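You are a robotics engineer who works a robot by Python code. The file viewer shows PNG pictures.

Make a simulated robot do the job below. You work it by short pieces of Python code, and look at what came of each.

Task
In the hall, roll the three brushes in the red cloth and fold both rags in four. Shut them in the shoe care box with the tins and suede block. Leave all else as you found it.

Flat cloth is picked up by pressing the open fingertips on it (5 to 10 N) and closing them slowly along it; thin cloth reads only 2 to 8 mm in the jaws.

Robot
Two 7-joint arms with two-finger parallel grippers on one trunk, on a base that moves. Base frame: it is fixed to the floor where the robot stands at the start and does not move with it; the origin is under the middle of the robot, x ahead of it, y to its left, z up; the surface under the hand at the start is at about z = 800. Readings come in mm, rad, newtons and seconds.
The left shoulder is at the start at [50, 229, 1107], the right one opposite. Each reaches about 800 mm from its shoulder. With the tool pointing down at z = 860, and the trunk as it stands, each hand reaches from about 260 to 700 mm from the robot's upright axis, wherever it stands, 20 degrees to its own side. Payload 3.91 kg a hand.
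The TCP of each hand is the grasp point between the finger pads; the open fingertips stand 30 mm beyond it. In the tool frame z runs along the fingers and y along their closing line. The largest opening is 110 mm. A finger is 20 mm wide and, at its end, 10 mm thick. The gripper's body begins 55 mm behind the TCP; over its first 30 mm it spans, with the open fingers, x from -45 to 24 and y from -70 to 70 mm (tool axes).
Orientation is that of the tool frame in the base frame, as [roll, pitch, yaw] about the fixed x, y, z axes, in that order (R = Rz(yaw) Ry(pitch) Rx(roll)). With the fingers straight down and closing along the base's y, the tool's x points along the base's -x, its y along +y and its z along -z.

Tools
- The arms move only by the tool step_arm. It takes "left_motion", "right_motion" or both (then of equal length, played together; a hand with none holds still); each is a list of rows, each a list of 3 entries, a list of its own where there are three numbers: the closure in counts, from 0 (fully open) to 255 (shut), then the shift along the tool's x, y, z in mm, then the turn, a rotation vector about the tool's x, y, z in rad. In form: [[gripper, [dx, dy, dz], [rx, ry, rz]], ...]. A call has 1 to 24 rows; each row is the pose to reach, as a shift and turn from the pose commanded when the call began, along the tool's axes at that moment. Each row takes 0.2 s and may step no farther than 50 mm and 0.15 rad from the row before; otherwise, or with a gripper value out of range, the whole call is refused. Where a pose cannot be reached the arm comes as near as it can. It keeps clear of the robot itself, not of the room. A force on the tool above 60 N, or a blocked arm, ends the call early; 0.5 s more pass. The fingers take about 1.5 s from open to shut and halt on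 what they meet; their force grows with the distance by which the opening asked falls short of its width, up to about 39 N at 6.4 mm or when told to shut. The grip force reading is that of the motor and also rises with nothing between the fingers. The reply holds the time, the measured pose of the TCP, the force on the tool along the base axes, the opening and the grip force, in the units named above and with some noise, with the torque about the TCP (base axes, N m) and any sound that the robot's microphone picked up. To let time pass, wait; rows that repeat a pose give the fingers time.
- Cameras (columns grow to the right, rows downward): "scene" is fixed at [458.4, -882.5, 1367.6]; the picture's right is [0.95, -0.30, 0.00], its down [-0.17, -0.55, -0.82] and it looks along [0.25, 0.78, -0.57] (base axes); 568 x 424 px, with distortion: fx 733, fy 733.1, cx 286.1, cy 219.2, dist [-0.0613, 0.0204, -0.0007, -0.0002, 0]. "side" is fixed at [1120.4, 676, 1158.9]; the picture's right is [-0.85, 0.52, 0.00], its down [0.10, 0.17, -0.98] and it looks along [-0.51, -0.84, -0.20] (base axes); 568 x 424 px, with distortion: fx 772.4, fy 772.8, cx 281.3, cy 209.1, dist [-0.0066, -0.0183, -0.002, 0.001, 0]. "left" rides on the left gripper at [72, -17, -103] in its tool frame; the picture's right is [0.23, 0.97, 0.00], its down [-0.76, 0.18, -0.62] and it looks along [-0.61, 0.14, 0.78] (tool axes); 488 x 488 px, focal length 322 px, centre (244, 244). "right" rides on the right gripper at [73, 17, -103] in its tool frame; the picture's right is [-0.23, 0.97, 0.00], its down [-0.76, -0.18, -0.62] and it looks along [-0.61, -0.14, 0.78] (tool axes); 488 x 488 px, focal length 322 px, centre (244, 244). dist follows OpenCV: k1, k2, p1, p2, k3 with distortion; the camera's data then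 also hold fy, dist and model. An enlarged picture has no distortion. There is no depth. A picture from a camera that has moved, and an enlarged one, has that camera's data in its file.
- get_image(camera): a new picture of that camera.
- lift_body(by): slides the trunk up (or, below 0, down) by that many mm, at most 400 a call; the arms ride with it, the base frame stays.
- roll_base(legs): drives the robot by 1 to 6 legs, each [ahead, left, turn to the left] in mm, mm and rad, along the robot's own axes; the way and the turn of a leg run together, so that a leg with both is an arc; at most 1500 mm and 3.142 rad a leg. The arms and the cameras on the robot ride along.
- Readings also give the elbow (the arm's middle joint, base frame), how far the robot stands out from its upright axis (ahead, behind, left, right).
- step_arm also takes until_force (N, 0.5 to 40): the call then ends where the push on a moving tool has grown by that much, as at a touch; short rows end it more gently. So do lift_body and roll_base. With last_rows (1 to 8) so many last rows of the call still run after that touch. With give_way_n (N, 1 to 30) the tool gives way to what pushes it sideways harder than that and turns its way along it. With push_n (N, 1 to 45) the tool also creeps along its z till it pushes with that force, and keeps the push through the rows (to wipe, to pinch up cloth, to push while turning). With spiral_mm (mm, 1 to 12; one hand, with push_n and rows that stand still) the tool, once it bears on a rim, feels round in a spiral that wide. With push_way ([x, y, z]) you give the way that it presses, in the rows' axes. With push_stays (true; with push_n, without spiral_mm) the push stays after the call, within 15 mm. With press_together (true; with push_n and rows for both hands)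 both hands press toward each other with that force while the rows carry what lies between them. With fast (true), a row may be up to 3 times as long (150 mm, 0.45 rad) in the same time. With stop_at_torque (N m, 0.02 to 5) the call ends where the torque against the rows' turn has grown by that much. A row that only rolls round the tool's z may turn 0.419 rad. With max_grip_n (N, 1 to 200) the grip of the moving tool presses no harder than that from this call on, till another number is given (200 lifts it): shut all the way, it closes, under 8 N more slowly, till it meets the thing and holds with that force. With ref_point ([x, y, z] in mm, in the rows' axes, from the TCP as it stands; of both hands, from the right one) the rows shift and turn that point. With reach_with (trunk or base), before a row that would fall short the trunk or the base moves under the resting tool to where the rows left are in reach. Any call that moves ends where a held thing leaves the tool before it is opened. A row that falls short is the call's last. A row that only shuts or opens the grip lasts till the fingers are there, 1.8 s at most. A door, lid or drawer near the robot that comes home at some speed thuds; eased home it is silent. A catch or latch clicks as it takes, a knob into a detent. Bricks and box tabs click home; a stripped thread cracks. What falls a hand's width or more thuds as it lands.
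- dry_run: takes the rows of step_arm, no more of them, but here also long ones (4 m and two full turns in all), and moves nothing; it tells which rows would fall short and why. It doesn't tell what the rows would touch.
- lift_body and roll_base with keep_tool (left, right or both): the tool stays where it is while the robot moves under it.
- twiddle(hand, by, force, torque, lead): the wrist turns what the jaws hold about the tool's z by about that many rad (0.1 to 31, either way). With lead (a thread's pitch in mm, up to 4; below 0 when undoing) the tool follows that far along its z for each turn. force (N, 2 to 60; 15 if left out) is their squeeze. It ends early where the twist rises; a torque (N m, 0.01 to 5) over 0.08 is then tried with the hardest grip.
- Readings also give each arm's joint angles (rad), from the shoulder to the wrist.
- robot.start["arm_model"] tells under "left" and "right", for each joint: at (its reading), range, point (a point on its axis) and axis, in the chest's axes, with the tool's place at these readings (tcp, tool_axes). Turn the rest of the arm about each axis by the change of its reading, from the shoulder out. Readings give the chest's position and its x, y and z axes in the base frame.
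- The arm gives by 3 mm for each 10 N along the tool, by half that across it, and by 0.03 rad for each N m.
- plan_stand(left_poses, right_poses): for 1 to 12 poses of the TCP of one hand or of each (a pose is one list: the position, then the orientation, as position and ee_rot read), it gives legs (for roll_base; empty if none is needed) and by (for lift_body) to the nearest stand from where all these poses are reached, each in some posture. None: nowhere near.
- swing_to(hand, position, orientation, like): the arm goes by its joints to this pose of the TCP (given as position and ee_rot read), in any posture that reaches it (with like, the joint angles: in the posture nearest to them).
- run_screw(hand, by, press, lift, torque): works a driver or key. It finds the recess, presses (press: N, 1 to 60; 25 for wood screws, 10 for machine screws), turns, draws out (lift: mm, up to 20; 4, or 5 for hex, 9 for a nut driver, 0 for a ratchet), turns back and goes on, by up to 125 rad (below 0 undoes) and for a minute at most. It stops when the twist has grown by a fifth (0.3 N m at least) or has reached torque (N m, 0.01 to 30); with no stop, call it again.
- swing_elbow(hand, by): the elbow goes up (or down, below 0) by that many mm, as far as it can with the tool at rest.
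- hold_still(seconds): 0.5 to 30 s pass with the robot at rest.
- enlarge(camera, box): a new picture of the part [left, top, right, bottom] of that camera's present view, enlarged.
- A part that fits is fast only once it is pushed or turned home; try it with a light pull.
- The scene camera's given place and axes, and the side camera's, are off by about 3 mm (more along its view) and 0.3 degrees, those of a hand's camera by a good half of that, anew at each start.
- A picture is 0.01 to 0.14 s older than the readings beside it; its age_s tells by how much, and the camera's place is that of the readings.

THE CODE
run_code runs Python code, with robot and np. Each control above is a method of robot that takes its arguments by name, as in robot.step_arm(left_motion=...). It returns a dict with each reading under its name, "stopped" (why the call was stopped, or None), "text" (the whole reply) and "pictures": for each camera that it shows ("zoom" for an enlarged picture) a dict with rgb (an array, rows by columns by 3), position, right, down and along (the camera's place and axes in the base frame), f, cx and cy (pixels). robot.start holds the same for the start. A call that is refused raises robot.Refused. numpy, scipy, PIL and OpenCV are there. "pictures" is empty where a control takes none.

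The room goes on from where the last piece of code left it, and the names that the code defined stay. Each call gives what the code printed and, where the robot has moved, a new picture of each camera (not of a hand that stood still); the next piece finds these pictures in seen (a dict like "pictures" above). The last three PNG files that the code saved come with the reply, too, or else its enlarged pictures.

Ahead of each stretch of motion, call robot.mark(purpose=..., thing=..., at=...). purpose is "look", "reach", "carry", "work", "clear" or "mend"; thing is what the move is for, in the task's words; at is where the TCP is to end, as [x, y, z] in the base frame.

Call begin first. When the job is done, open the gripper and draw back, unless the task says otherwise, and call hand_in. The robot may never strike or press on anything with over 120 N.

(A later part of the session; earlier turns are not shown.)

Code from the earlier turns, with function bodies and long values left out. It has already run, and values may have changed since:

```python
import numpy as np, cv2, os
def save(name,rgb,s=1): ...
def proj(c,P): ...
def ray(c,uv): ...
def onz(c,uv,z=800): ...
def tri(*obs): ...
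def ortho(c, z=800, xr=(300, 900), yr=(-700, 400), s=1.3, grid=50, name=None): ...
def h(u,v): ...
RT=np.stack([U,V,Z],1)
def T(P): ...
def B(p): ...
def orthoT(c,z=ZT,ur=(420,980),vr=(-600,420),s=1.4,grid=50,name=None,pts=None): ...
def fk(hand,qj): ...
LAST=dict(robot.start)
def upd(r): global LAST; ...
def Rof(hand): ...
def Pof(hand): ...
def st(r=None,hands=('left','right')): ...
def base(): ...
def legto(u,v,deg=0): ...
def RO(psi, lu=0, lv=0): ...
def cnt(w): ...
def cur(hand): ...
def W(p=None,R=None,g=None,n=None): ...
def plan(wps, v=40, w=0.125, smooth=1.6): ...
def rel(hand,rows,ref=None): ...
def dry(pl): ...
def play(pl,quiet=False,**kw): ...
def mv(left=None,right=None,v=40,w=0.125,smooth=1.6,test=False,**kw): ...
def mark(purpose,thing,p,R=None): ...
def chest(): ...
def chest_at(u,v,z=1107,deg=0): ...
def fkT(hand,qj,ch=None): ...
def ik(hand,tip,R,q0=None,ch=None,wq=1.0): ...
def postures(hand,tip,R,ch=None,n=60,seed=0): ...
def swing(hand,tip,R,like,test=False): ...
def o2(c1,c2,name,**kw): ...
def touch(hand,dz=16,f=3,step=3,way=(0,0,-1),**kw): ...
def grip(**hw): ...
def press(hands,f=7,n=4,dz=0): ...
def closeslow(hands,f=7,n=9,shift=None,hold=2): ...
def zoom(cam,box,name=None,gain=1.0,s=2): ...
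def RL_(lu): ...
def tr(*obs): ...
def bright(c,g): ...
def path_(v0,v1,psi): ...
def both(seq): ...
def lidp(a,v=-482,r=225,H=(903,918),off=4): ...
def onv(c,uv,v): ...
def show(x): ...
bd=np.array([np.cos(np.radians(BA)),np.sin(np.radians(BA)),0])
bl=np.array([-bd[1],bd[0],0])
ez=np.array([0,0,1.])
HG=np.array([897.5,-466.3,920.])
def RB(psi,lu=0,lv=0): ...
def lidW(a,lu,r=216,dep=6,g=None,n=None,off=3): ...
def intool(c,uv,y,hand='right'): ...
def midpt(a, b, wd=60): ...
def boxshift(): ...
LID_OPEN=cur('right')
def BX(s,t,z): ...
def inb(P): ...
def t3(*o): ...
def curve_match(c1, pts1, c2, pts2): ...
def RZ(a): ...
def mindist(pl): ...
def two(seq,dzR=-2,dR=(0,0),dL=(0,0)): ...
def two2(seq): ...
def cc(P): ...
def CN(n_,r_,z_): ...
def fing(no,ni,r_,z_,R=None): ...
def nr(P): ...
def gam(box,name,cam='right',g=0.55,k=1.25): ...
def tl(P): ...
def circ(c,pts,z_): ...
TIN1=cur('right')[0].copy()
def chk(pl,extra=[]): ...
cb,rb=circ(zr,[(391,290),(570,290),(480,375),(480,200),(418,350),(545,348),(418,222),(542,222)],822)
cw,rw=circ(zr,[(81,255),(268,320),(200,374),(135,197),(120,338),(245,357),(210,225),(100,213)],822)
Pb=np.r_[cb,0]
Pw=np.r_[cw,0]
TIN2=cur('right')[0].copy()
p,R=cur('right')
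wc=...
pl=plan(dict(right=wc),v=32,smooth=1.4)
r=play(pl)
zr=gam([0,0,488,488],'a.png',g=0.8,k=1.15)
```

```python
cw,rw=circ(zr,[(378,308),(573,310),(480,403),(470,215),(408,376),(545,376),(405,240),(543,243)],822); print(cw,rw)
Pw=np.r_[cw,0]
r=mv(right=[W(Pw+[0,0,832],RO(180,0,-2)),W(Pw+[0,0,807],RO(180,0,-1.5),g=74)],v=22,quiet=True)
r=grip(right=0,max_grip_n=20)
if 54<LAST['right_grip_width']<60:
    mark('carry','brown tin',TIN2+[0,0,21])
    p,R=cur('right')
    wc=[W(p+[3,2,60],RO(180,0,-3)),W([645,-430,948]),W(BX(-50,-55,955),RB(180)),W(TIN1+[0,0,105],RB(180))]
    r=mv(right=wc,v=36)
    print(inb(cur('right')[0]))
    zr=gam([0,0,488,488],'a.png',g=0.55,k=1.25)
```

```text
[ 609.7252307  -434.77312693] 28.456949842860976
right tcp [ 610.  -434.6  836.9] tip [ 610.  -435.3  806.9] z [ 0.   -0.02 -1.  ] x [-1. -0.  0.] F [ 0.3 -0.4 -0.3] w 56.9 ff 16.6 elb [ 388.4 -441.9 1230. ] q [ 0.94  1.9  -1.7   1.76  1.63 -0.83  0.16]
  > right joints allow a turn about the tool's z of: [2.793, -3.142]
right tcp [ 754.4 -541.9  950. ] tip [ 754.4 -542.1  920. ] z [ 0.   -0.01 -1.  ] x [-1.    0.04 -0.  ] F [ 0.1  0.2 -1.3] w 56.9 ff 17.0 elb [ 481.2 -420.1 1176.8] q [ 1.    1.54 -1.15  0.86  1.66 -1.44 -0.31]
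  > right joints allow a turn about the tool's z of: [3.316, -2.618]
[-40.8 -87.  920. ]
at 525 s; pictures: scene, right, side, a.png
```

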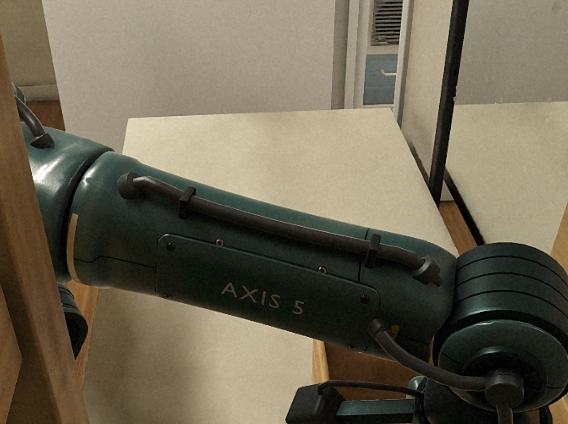

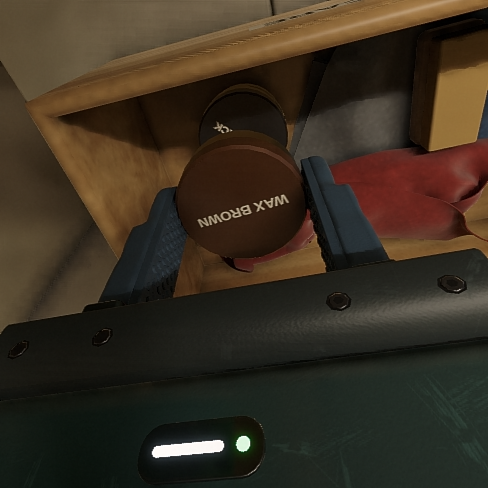

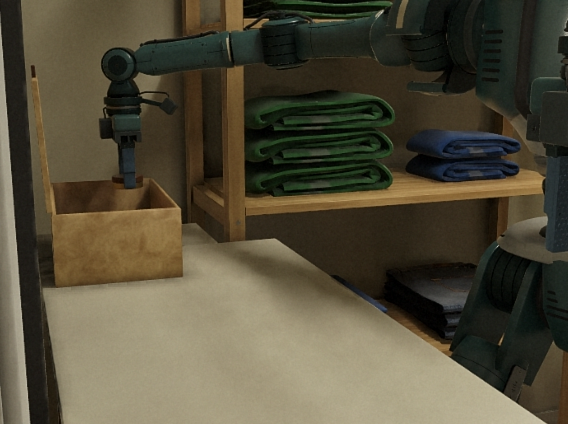

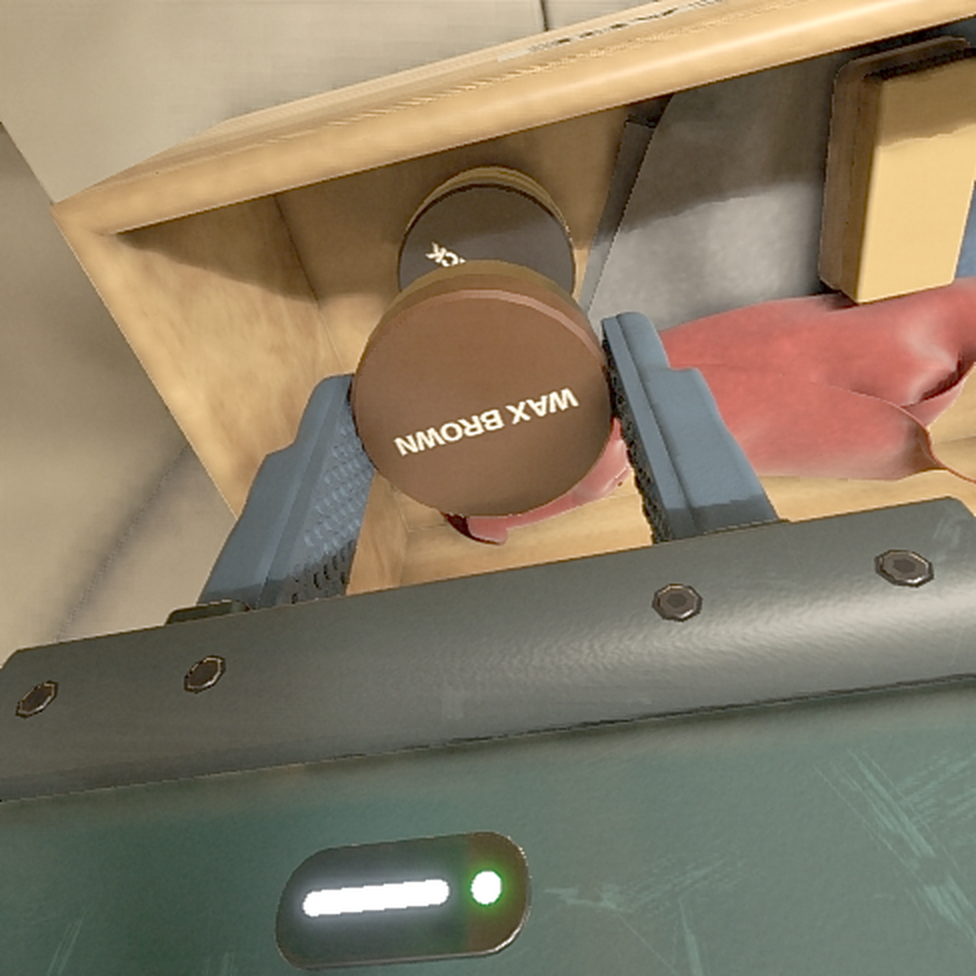

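```python
r=mv(right=[W(TIN1+[0.5,0,52])],v=22,quiet=True)
r=touch('right',dz=15,f=3,step=3)
TIN3=cur('right')[0].copy(); print(inb(TIN3))
if r['stopped'] and 850<TIN3[2]<864:
    p,R=cur('right')
    mark('clear','brown tin',BX(-10,-15,985))
    wc=[W(p+[0,0,1],g=68,n=2),W(p+[0,2,45]),W(BX(-30,-60,945),g=76),W(BX(-12,-18,985),RB(180,6),g=80)]
    r=mv(right=wc,v=32,smooth=1.4)
    zr=gam([0,0,488,488],'a.png',g=0.55,k=1.25)
    zb=gam([40,0,440,280],'b.png',g=0.55,k=1.25)
print(LID_OPEN)
```

```text
STOPPED: stopped in row 5 (right hand): the force on the tool changed by as much as was asked; the commanded pose now lies on the row's line, as far along as the tool got
right tcp [ 755.7 -542.6  888.2] tip [ 755.9 -542.8  858.2] z [ 0.   -0.01 -1.  ] x [-1.    0.04 -0.  ] F [ 0.3  0.2 -0.9] w 56.6 ff 19.3 elb [ 495.3 -411.  1157.1] q [ 0.87  1.47 -1.2   0.77  1.76 -1.28 -0.35]
  > right joints allow a turn about the tool's z of: [3.316, -2.618]
  > stopped in row 5 (right hand): the force on the tool changed by as much as was asked; the commanded pose now lies on the row's line, as far along as the tool got
[-39.3 -87.6 858.2]
right tcp [ 783.6 -474.  1014.9] tip [ 786.6 -474.1  985.1] z [ 0.1  -0.   -0.99] x [-0.99  0.05 -0.1 ] F [ 0.2 -0.1 -0.8] w 79.7 ff 0.0 elb [ 467.6 -425.2 1190. ] q [ 1.06  1.6  -1.01  1.16  1.57 -1.52 -0.05]
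  > right joints allow a turn about the tool's z of: [2.967, -2.967]
(array([ 919.83478096, -468.73045568, 1129.82426883]), array([[-8.51655603e-01,  4.48283372e-02,  5.22181150e-01],
       [ 3.84810829e-02,  9.98994577e-01, -2.30008989e-02],
       [-5.22687229e-01,  5.05251689e-04, -8.52524372e-01]]))
at 530 s; pictures: scene, right, side, a.png, b.png
```

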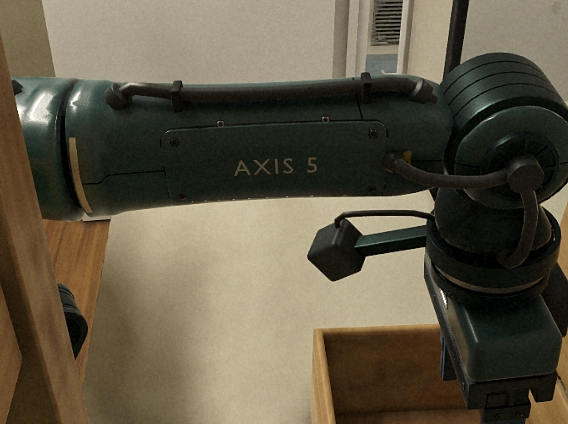

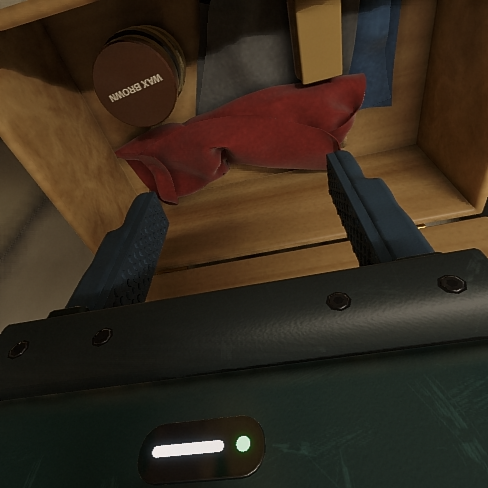

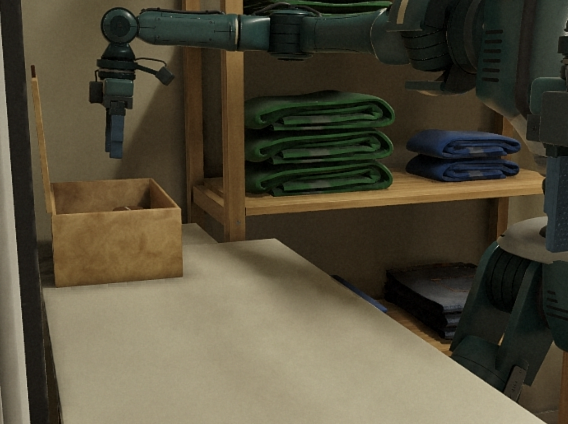

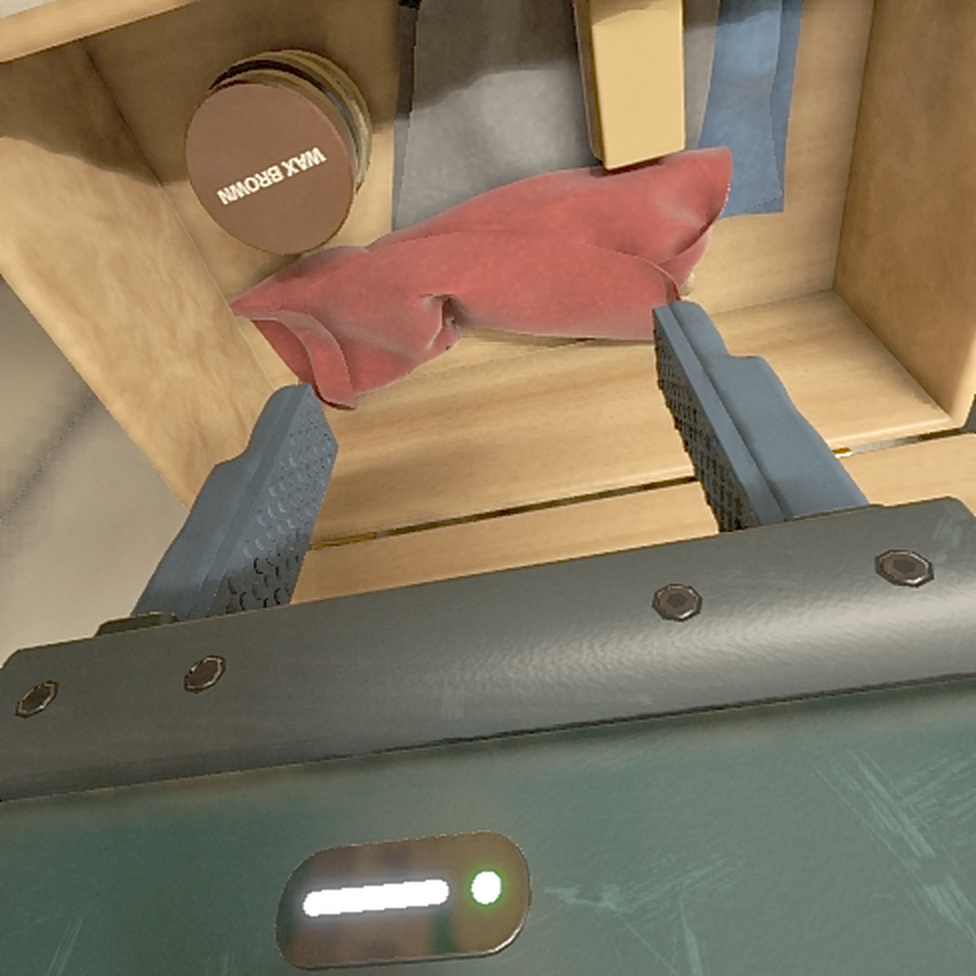

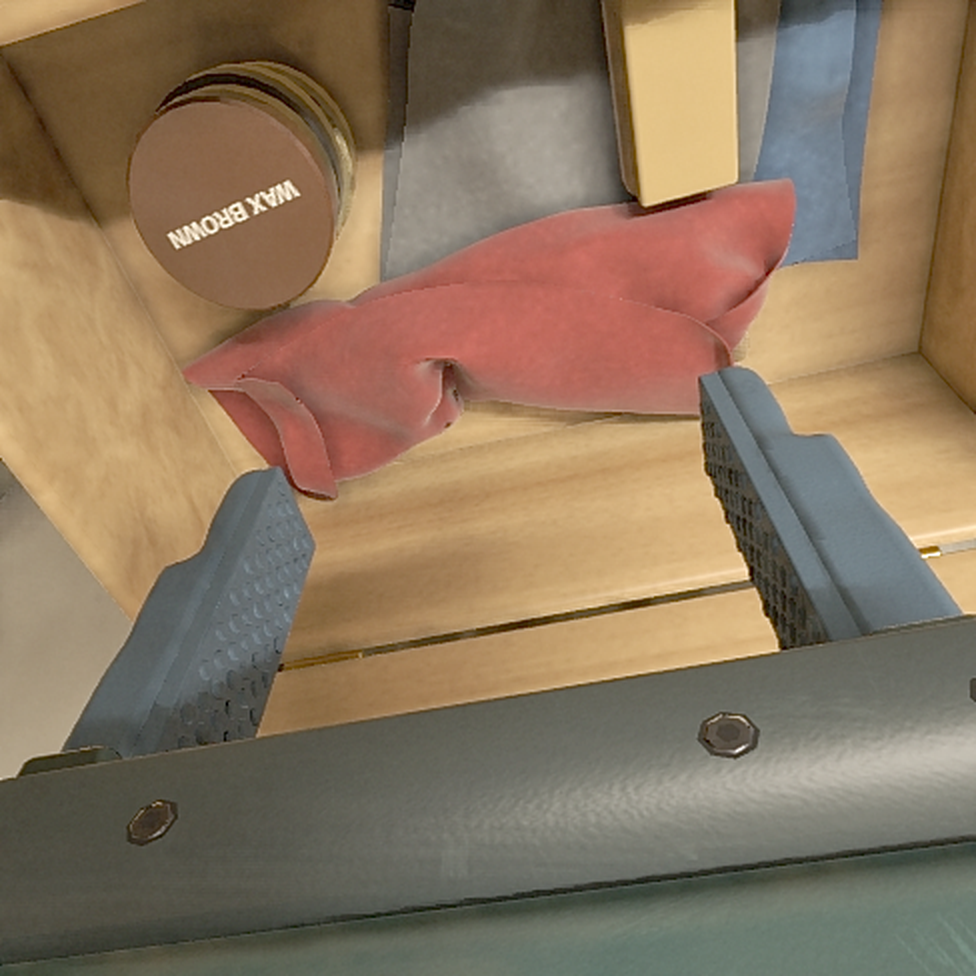

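```python
pL,RL=LID_OPEN; RL=RB(180,31.3)
mark('reach','box lid',pL,RL)
wc=[W([815,-471,1085],RB(180,20)),W([865,-469,1160],RB(180,30)),W(pL-32*RL[:,2],RL,g=80)]
pl=plan(dict(right=wc),v=34); dry(pl); chk(pl,[(pL,RL,0)])
```

```text
9 rows; dry: every row is in reach
[ 789. -474.  995.] [ 1.07  1.61 -1.    1.17  1.57 -1.52 -0.04] 0.0 elb [ 466. -426. 1191.] wr [ 762. -473. 1213.]
[ 805. -472. 1051.] [ 1.14  1.63 -0.91  1.22  1.52 -1.53 -0.02] 0.0 elb [ 457. -429. 1197.] wr [ 748. -470. 1263.]
[ 831. -470. 1108.] [ 1.25  1.58 -0.8   1.19  1.41 -1.58 -0.04] 0.0 elb [ 470. -424. 1194.] wr [ 744. -467. 1311.]
[ 870. -469. 1154.] [ 1.43  1.43 -0.75  1.05  1.23 -1.62 -0.1 ] 0.0 elb [ 510. -404. 1191.] wr [ 761. -464. 1345.]
[ 903. -468. 1157.] [ 1.53  1.3  -0.76  0.88  1.12 -1.59 -0.17] 0.0 elb [ 541. -383. 1195.] wr [ 789. -463. 1345.]
[ 903. -468. 1157.] [ 1.53  1.3  -0.76  0.88  1.12 -1.59 -0.17] 0.0 elb [ 541. -383. 1195.] wr [ 789. -463. 1345.]
[ 920. -469. 1130.] [ 1.48  1.28 -0.77  0.83  1.14 -1.51 -0.19] 0.0 elb [ 548. -378. 1189.] wr [ 806. -464. 1318.]
at 530 s; pictures: scene, side
```

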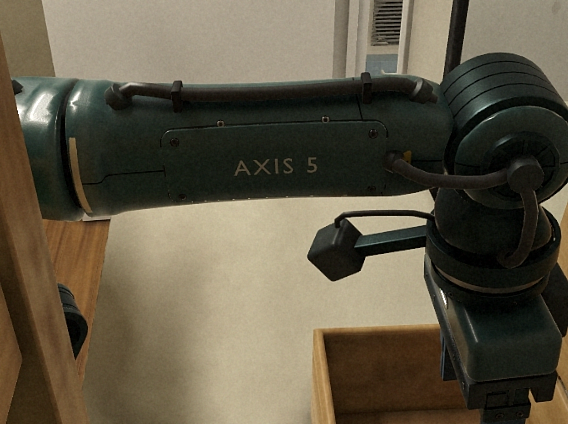

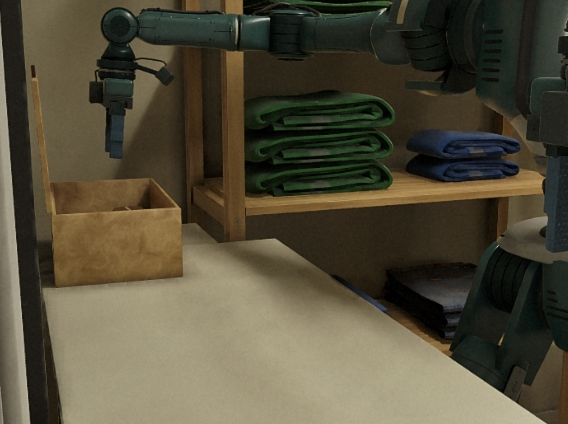

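```python
r=play(pl)
zr=gam([60,60,430,330],'a.png',g=0.7,k=1.2)
z3=gam([0,10,110,110],'c.png',cam='side',g=0.7,k=1.2)
```

```text
right tcp [ 886.9 -466.9 1183.1] tip [ 902.5 -467.5 1157.5] z [ 0.52 -0.02 -0.85] x [-0.85  0.03 -0.52] F [ 0.1 -0.1 -0.3] w 79.7 ff 0.0 elb [ 543.6 -382.4 1191. ] q [ 1.47  1.29 -0.66  0.89  1.08 -1.61 -0.18]
  > right joints allow a turn about the tool's z of: [3.142, -2.793]
at 532 s; pictures: scene, right, side, a.png, c.png
```

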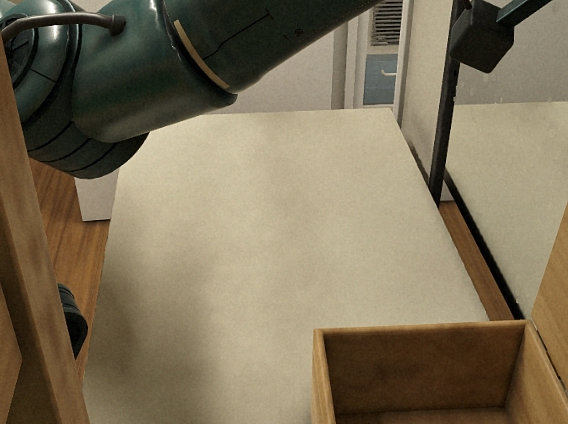

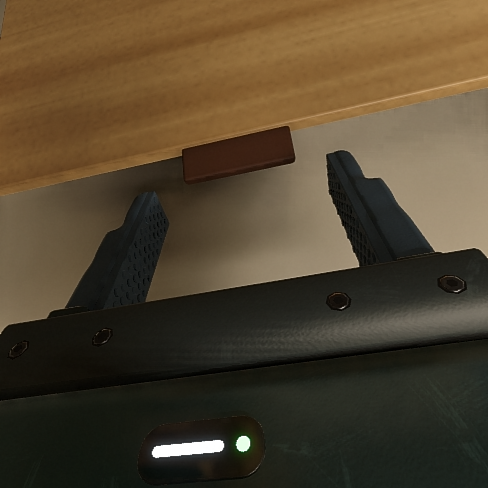

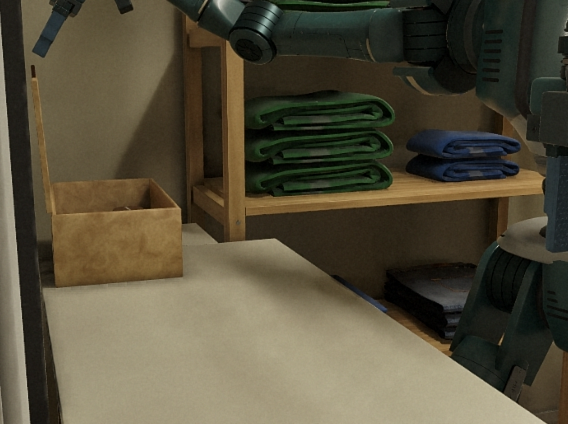

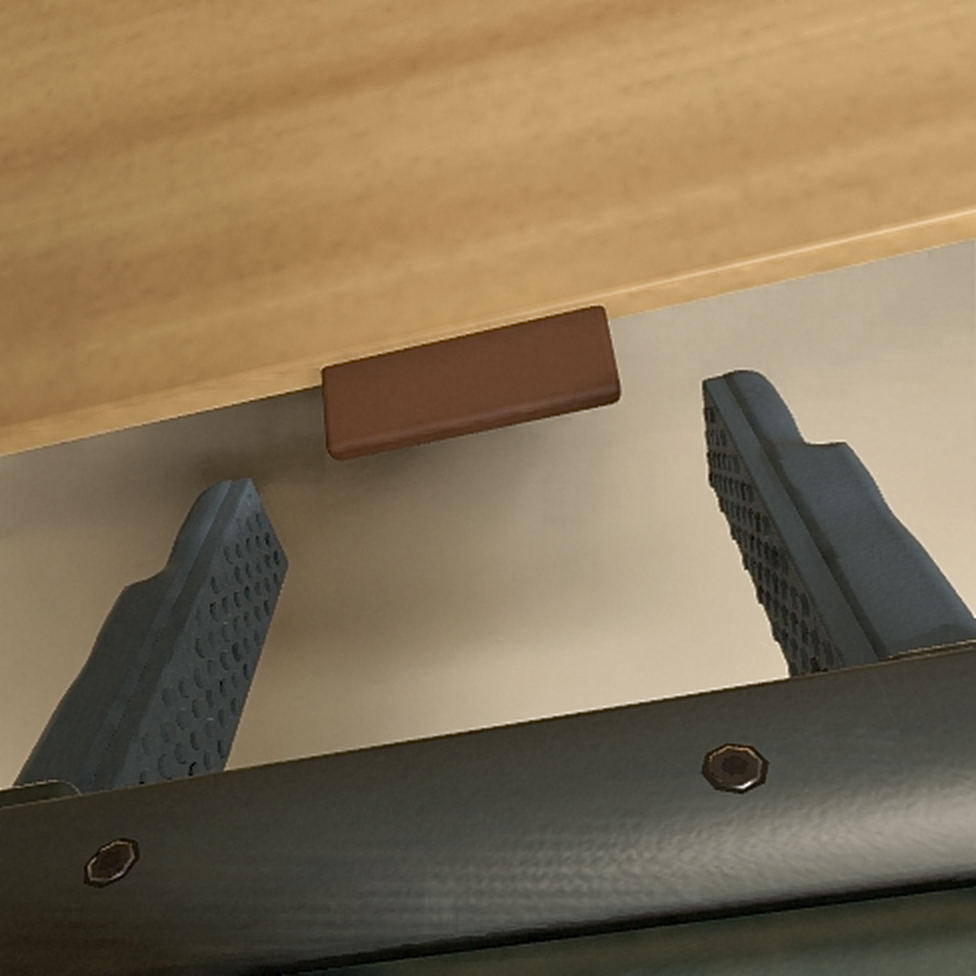

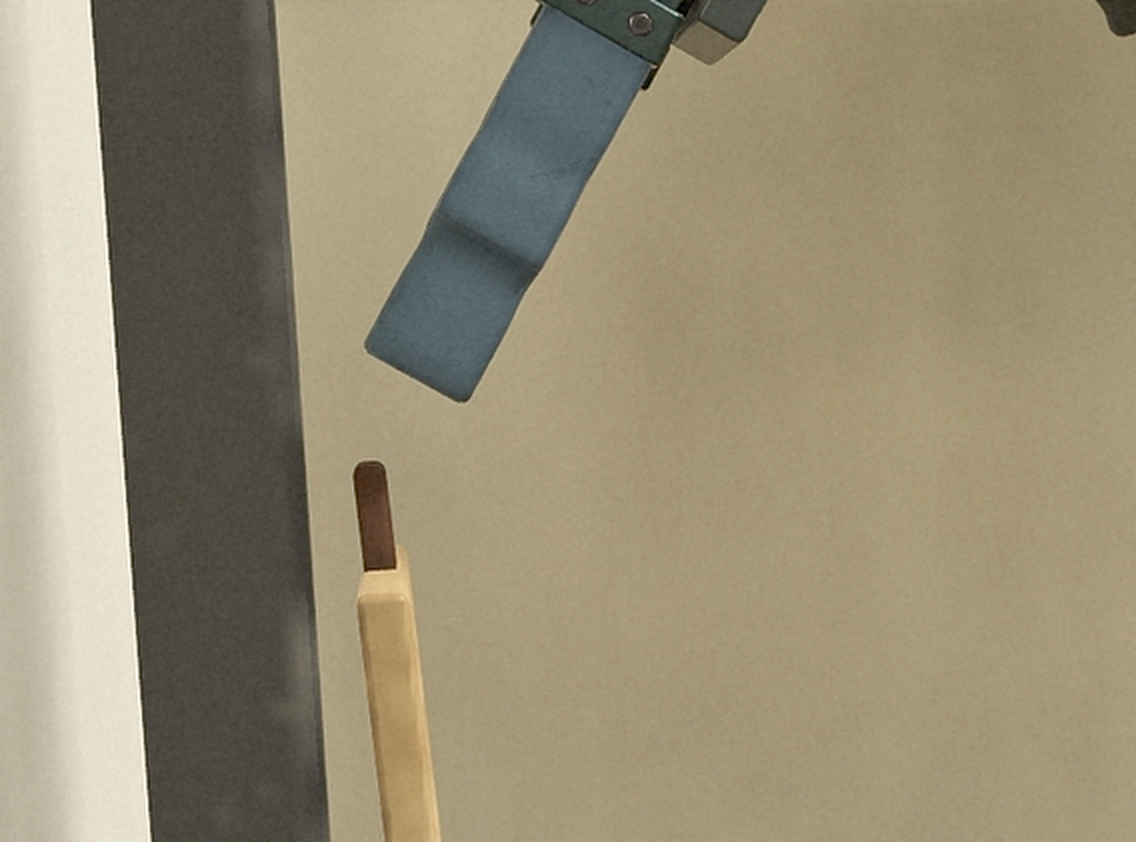

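```python
p,R=cur('right')
def tl(P): return (R.T@(np.asarray(P)-p)).round(1)
# solve depth from the tab's 60 mm width, both corners at equal tool x/z
for nm,a,b in [('outer',(329,447),(621,390)),('root',(323,370),(605,307))]:
    da=RT.T@ray(zr,h(*a)); db=RT.T@ray(zr,h(*b)); c0=RT.T@zr['position']
    A=np.stack([-da,db],1); s_=np.linalg.lstsq(A,60.5*bl,rcond=None)[0]
    Pa,Pb_=c0+s_[0]*da,c0+s_[1]*db; print(nm,Pa.round(1),Pb_.round(1),'mid tool',tl((Pa+Pb_)/2))
for nm,a,b in [('outer near',(621,390),(384,466)),('root near',(605,307),(396,568))]:
    P,e=t3((zr,h(*a)),(z3,h(*b))); print(nm,P,e,tl(P))
print(proj(z3,(RT@(p+45*R[:,1]))[None])*2)
```

```text
outer [ 914.3 -501.  1134. ] [ 917.5 -440.6 1135. ] mid tool [ 0.4 -2.7 26.7]
root [ 913.1 -500.8 1115.6] [ 916.  -440.4 1115.8] mid tool [11.4 -2.6 42. ]
outer near [ 908.4 -440.9 1140.9] [0.2 0.2] [ 4.5 26.8 16.7]
root near [ 907.6 -440.6 1121.8] [0.6 0.6] [15.1 27.1 32.6]
[[403.4457517  377.39277744]]
at 532 s; pictures: none, as the robot has not moved
```

```python
p,R=cur('right')
tgt=p+R@np.array([4.2,-3,28.4])
pl=plan(dict(right=[W(p+R@np.array([4.2,-3,12]),g=76),W(tgt,g=72)]),v=5,smooth=1.0)
r=play(pl,until_force=2.5,quiet=True)
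r=grip(right=0,max_grip_n=8)
print(boxshift())
zr=gam([110,100,380,280],'a.png',g=0.7,k=1.2)
z3=gam([0,30,90,110],'c.png',cam='side',g=0.7,k=1.2)
```

```text
right tcp [ 898.8 -469.3 1156.4] tip [ 914.4 -469.9 1130.8] z [ 0.52 -0.02 -0.85] x [-0.85  0.03 -0.52] F [ 0.2  2.6 -0.2] w 59.8 ff 8.0 elb [ 545.1 -381.  1183. ] q [ 1.4   1.28 -0.66  0.86  1.1  -1.54 -0.19]
  > right joints allow a turn about the tool's z of: [3.142, -2.793]
(np.int64(0), np.int64(0))
at 536 s; pictures: scene, right, side, a.png, c.png
```

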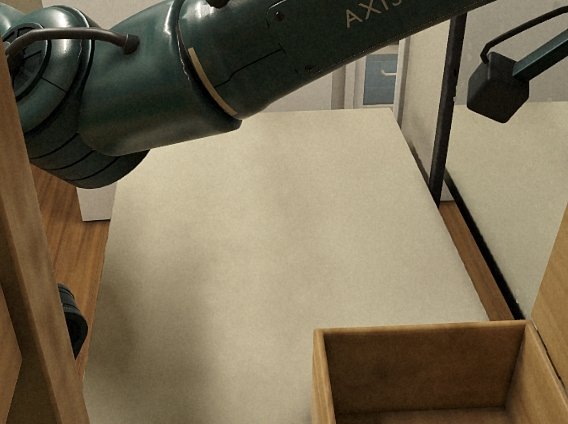

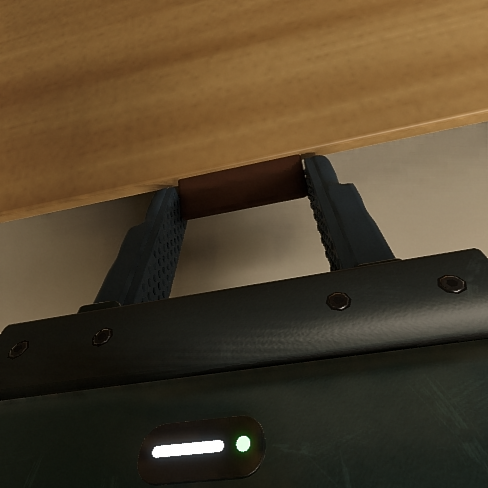

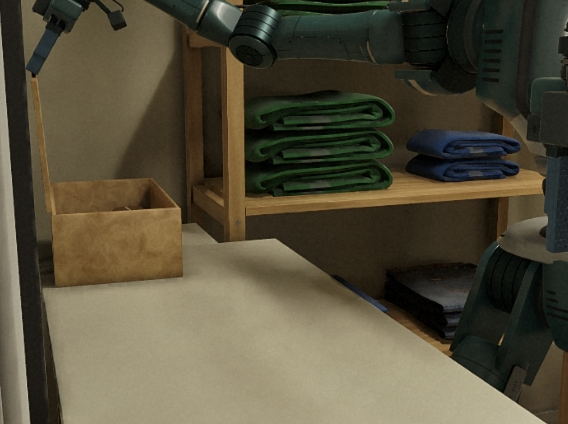

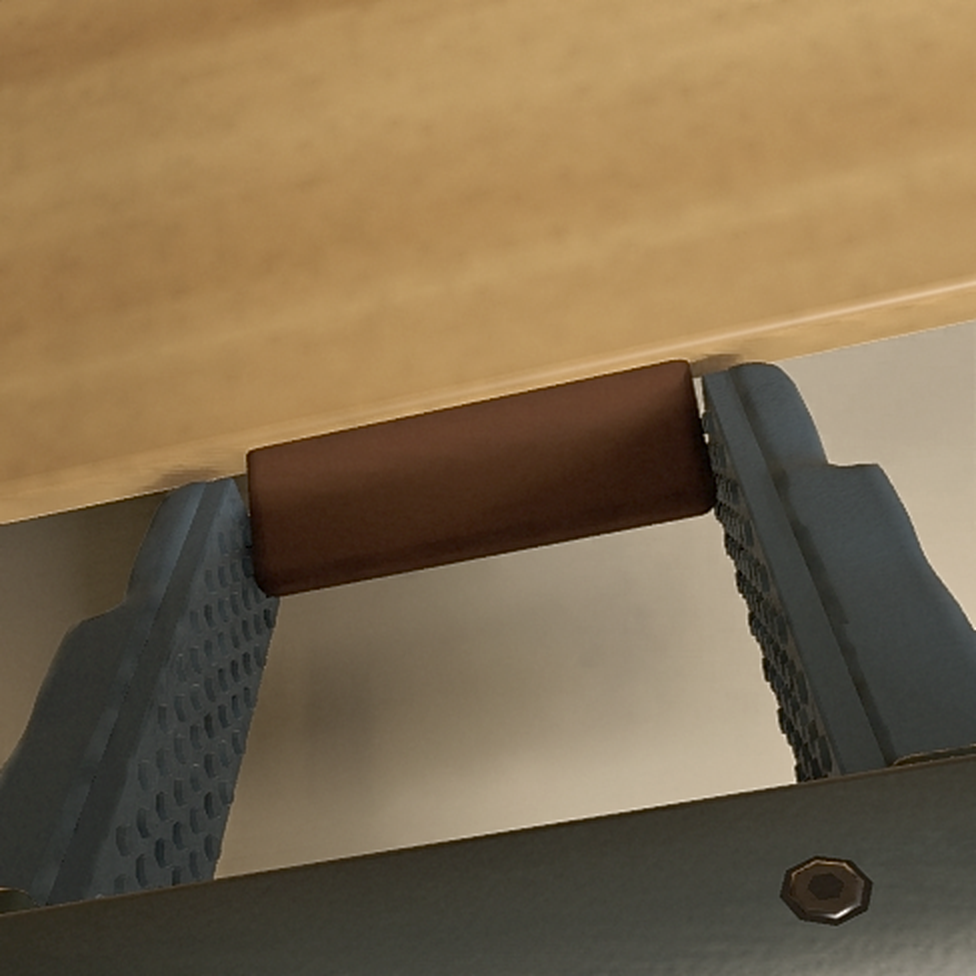

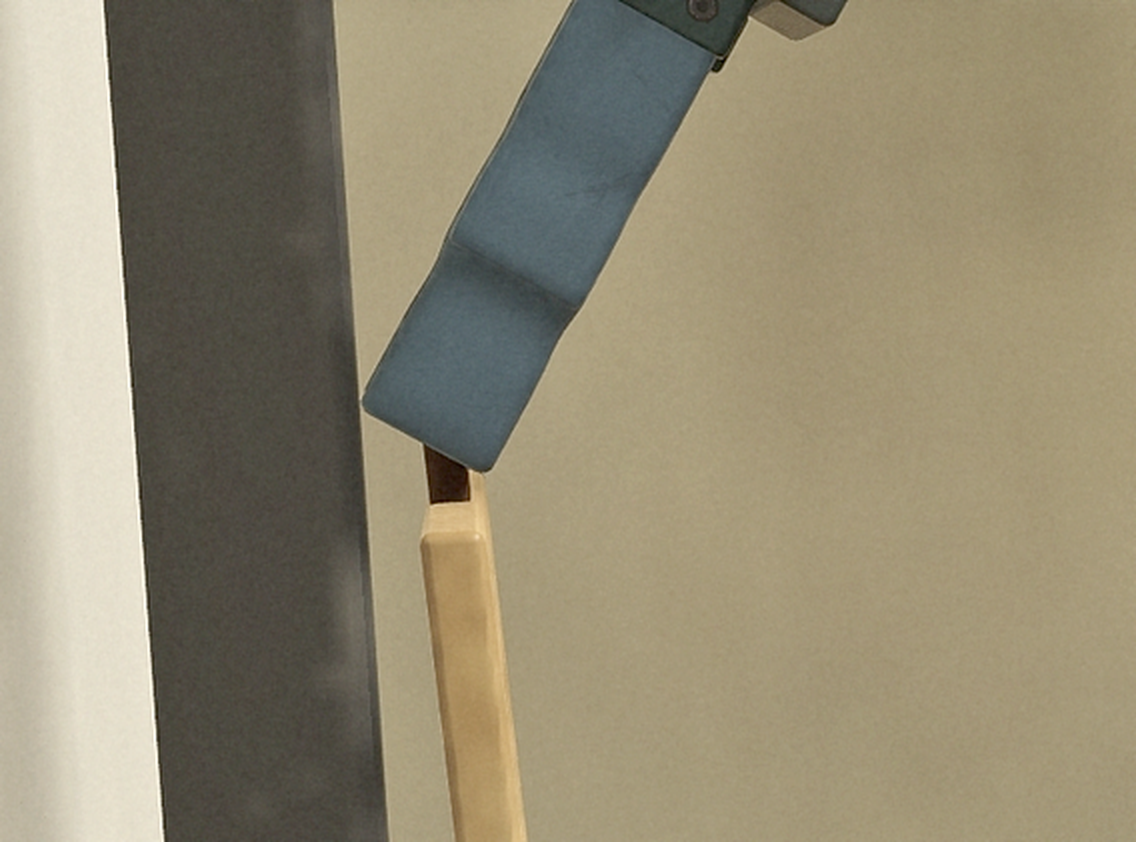

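```python
pv=np.array([0.5,0,-5.])
def pol():
    p,R=cur('right'); d=p+R@pv-HG; s_,t_,z_=d@bd,d@bl,d[2]
    a=np.degrees(np.arctan2(z_,-s_)); F=T(LAST['right_force']); er_=(s_*bd+z_*ez)/np.hypot(s_,z_)
    print('angle %.1f r %.1f t %.1f  Frad %.1f Flat %.1f Ftan %.1f'%(a,np.hypot(s_,z_),t_,F@er_,F@bl,F@np.cross(-bl,er_)*-1),'w',LAST['right_grip_width']); return a,np.hypot(s_,z_),t_
def arc(a0,a1,r0,r1,t0,t1,n):
    rows=[]
    for i in range(1,n+1):
        x=i/n; x=0.5*x+0.5*(3*x*x-2*x**3); a=a0+(a1-a0)*x; rr=r0+(r1-r0)*x; tt=t0+(t1-t0)*x
        R=RB(180,20+11.3*a/93.5); P=HG+rr*(-np.cos(np.radians(a))*bd+np.sin(np.radians(a))*ez)+tt*bl
        rows.append((P-R@pv,R,0))
    return dict(right=rows)
a0,r0_,t0=pol()
mark('work','box lid',np.array([684,-457.2,916.5]),RB(180,20))
pl=arc(a0,52,r0_,r0_,t0+1,t0+2.5,12); dry(pl); chk(arc(a0,0,r0_,r0_,t0,0,12))
```

```text
angle 93.7 r 215.3 t -2.9  Frad -0.2 Flat 2.6 Ftan 0.1 w 59.8
12 rows; dry: every row is in reach
[ 896. -469. 1131.] [ 1.33  1.36 -0.66  0.97  1.18 -1.55 -0.14] 0.0 elb [ 526. -394. 1182.] wr [ 784. -464. 1320.]
[ 844. -466. 1123.] [ 1.24  1.61 -0.8   1.24  1.44 -1.48 -0.01] 0.0 elb [ 463. -427. 1197.] wr [ 737. -462. 1316.]
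[ 782. -463. 1095.] [ 1.25  1.86 -1.03  1.5   1.62 -1.35  0.06] 0.0 elb [ 392. -443. 1217.] wr [ 682. -459. 1292.]
[ 729. -460. 1046.] [ 1.28  2.04 -1.24  1.7   1.68 -1.2   0.08] 0.0 elb [ 338. -445. 1226.] wr [ 637. -456. 1246.]
[ 697. -458.  986.] [ 1.28  2.12 -1.43  1.8   1.66 -1.05  0.08] 0.0 elb [ 315. -442. 1228.] wr [ 613. -455. 1189.]
[ 685. -457.  934.] [ 1.27  2.1  -1.58  1.8   1.63 -0.92  0.09] 0.0 elb [ 320. -443. 1226.] wr [ 608. -454. 1140.]
[ 685. -457.  915.] [ 1.26  2.08 -1.63  1.79  1.61 -0.87  0.1 ] 0.0 elb [ 327. -444. 1224.] wr [ 609. -454. 1122.]
at 536 s; pictures: scene, side
```

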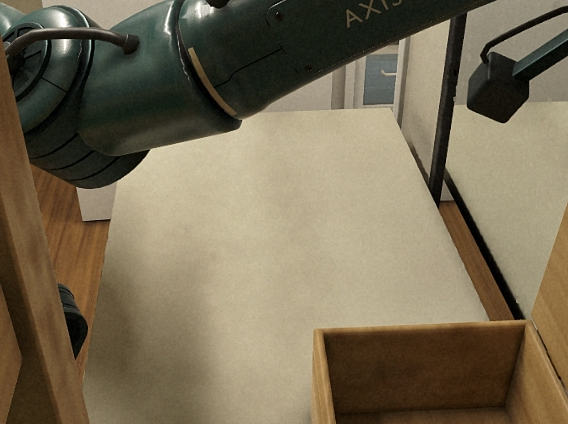

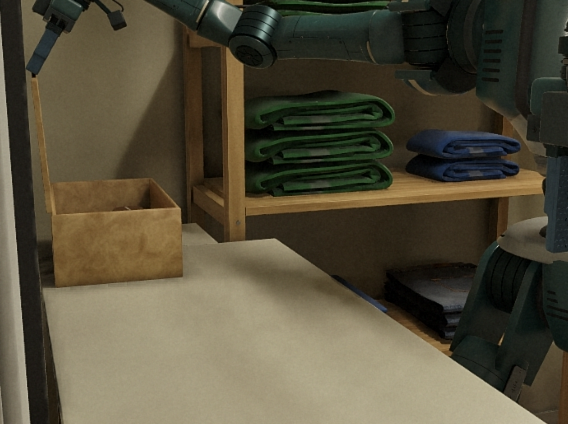

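```python
def arc(a0,a1,r0,r1,t0,t1,n):
    rows=[]
    for i in range(1,n+1):
        x=i/n; x=0.5*x+0.5*(3*x*x-2*x**3); a=a0+(a1-a0)*x; rr=r0+(r1-r0)*x; tt=t0+(t1-t0)*x
        R=RB(180,12+19.3*a/93.7); P=HG+rr*(-np.cos(np.radians(a))*bd+np.sin(np.radians(a))*ez)+tt*bl
        rows.append((P-R@pv,R,0))
    return dict(right=rows)
pl=arc(a0,56,r0_,r0_,t0+1,t0+2,12); dry(pl)
r=play(pl); a1,r1_,t1=pol(); print(boxshift())
z3=gam([0,20,200,220],'c.png',cam='side',g=0.7,k=1.2)
```

```text
12 rows; dry: every row is in reach
right tcp [ 767.2 -461.7 1120.8] tip [ 779.2 -462.2 1093.3] z [ 0.4  -0.02 -0.92] x [-0.92  0.04 -0.4 ] F [ 1.4  1.8 -0.4] w 60.0 ff 7.8 elb [ 400.9 -442.4 1218.9] q [ 1.22  1.83 -0.99  1.47  1.62 -1.41  0.06]
  > right joints allow a turn about the tool's z of: [2.967, -2.967]
angle 55.8 r 214.9 t -1.1  Frad -1.1 Flat 1.9 Ftan 0.9 w 60.0
(np.int64(0), np.int64(0))
at 538 s; pictures: scene, right, side, c.png
```

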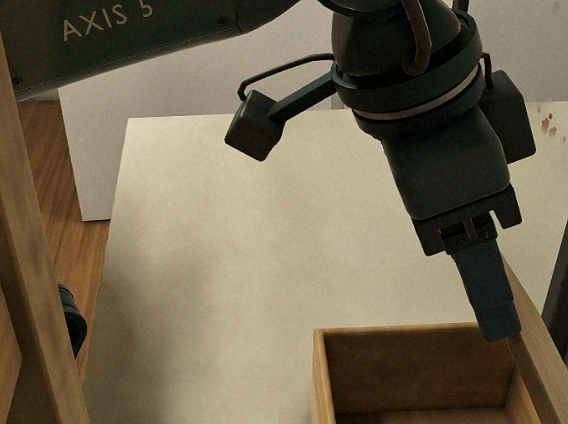

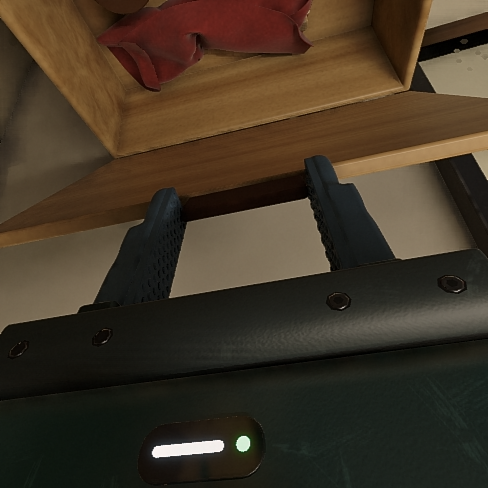

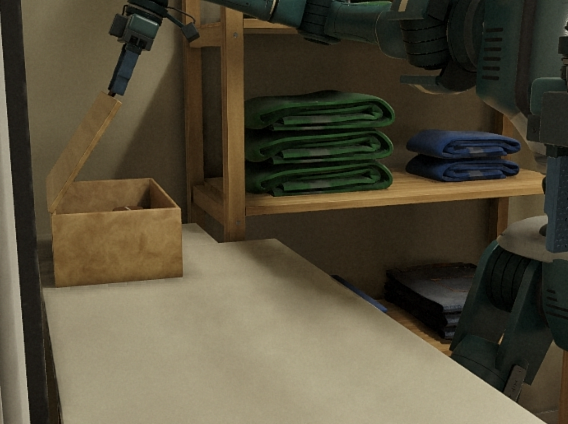

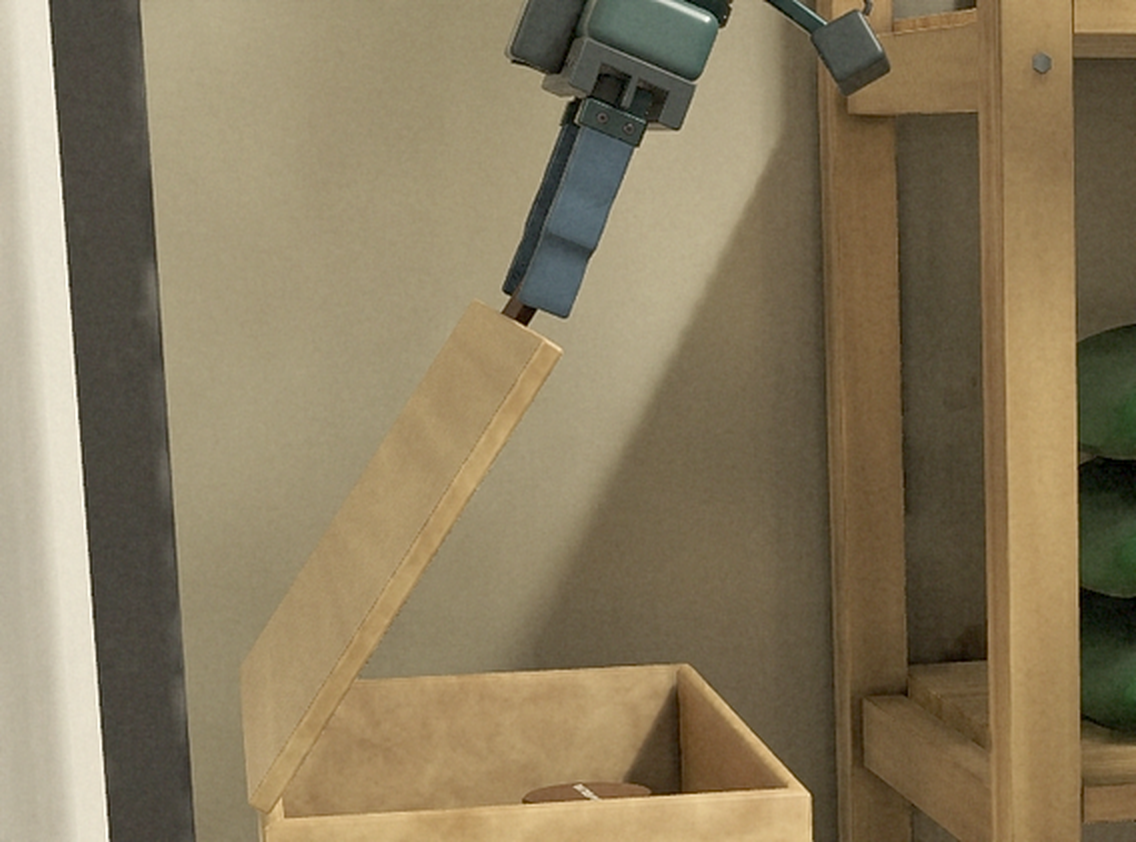

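```python
pl=arc(a1,8,r1_,r1_-0.6,t1+0.5,t1+2,16); dry(pl)
r=play(pl); a2,r2_,t2=pol(); print(boxshift())
z3=gam([30,130,230,300],'c.png',cam='side',g=0.7,k=1.2)
zr=gam([110,100,380,280],'a.png',g=0.7,k=1.2)
```

```text
16 rows; dry: every row is in reach
right tcp [ 679.3 -457.9  974.8] tip [ 686.3 -458.4  945.6] z [ 0.23 -0.02 -0.97] x [-0.97  0.04 -0.23] F [-1.4 -2.6  0.2] w 60.0 ff 8.4 elb [ 345.9 -443.7 1238.2] q [ 1.15  2.03 -1.44  1.73  1.69 -1.06  0.09]
  > right joints allow a turn about the tool's z of: [2.967, -2.967]
angle 8.1 r 215.1 t -1.3  Frad 1.3 Flat -2.7 Ftan 0.0 w 60.0
(np.int64(0), np.int64(0))
at 542 s; pictures: scene, right, side, c.png, a.png
```

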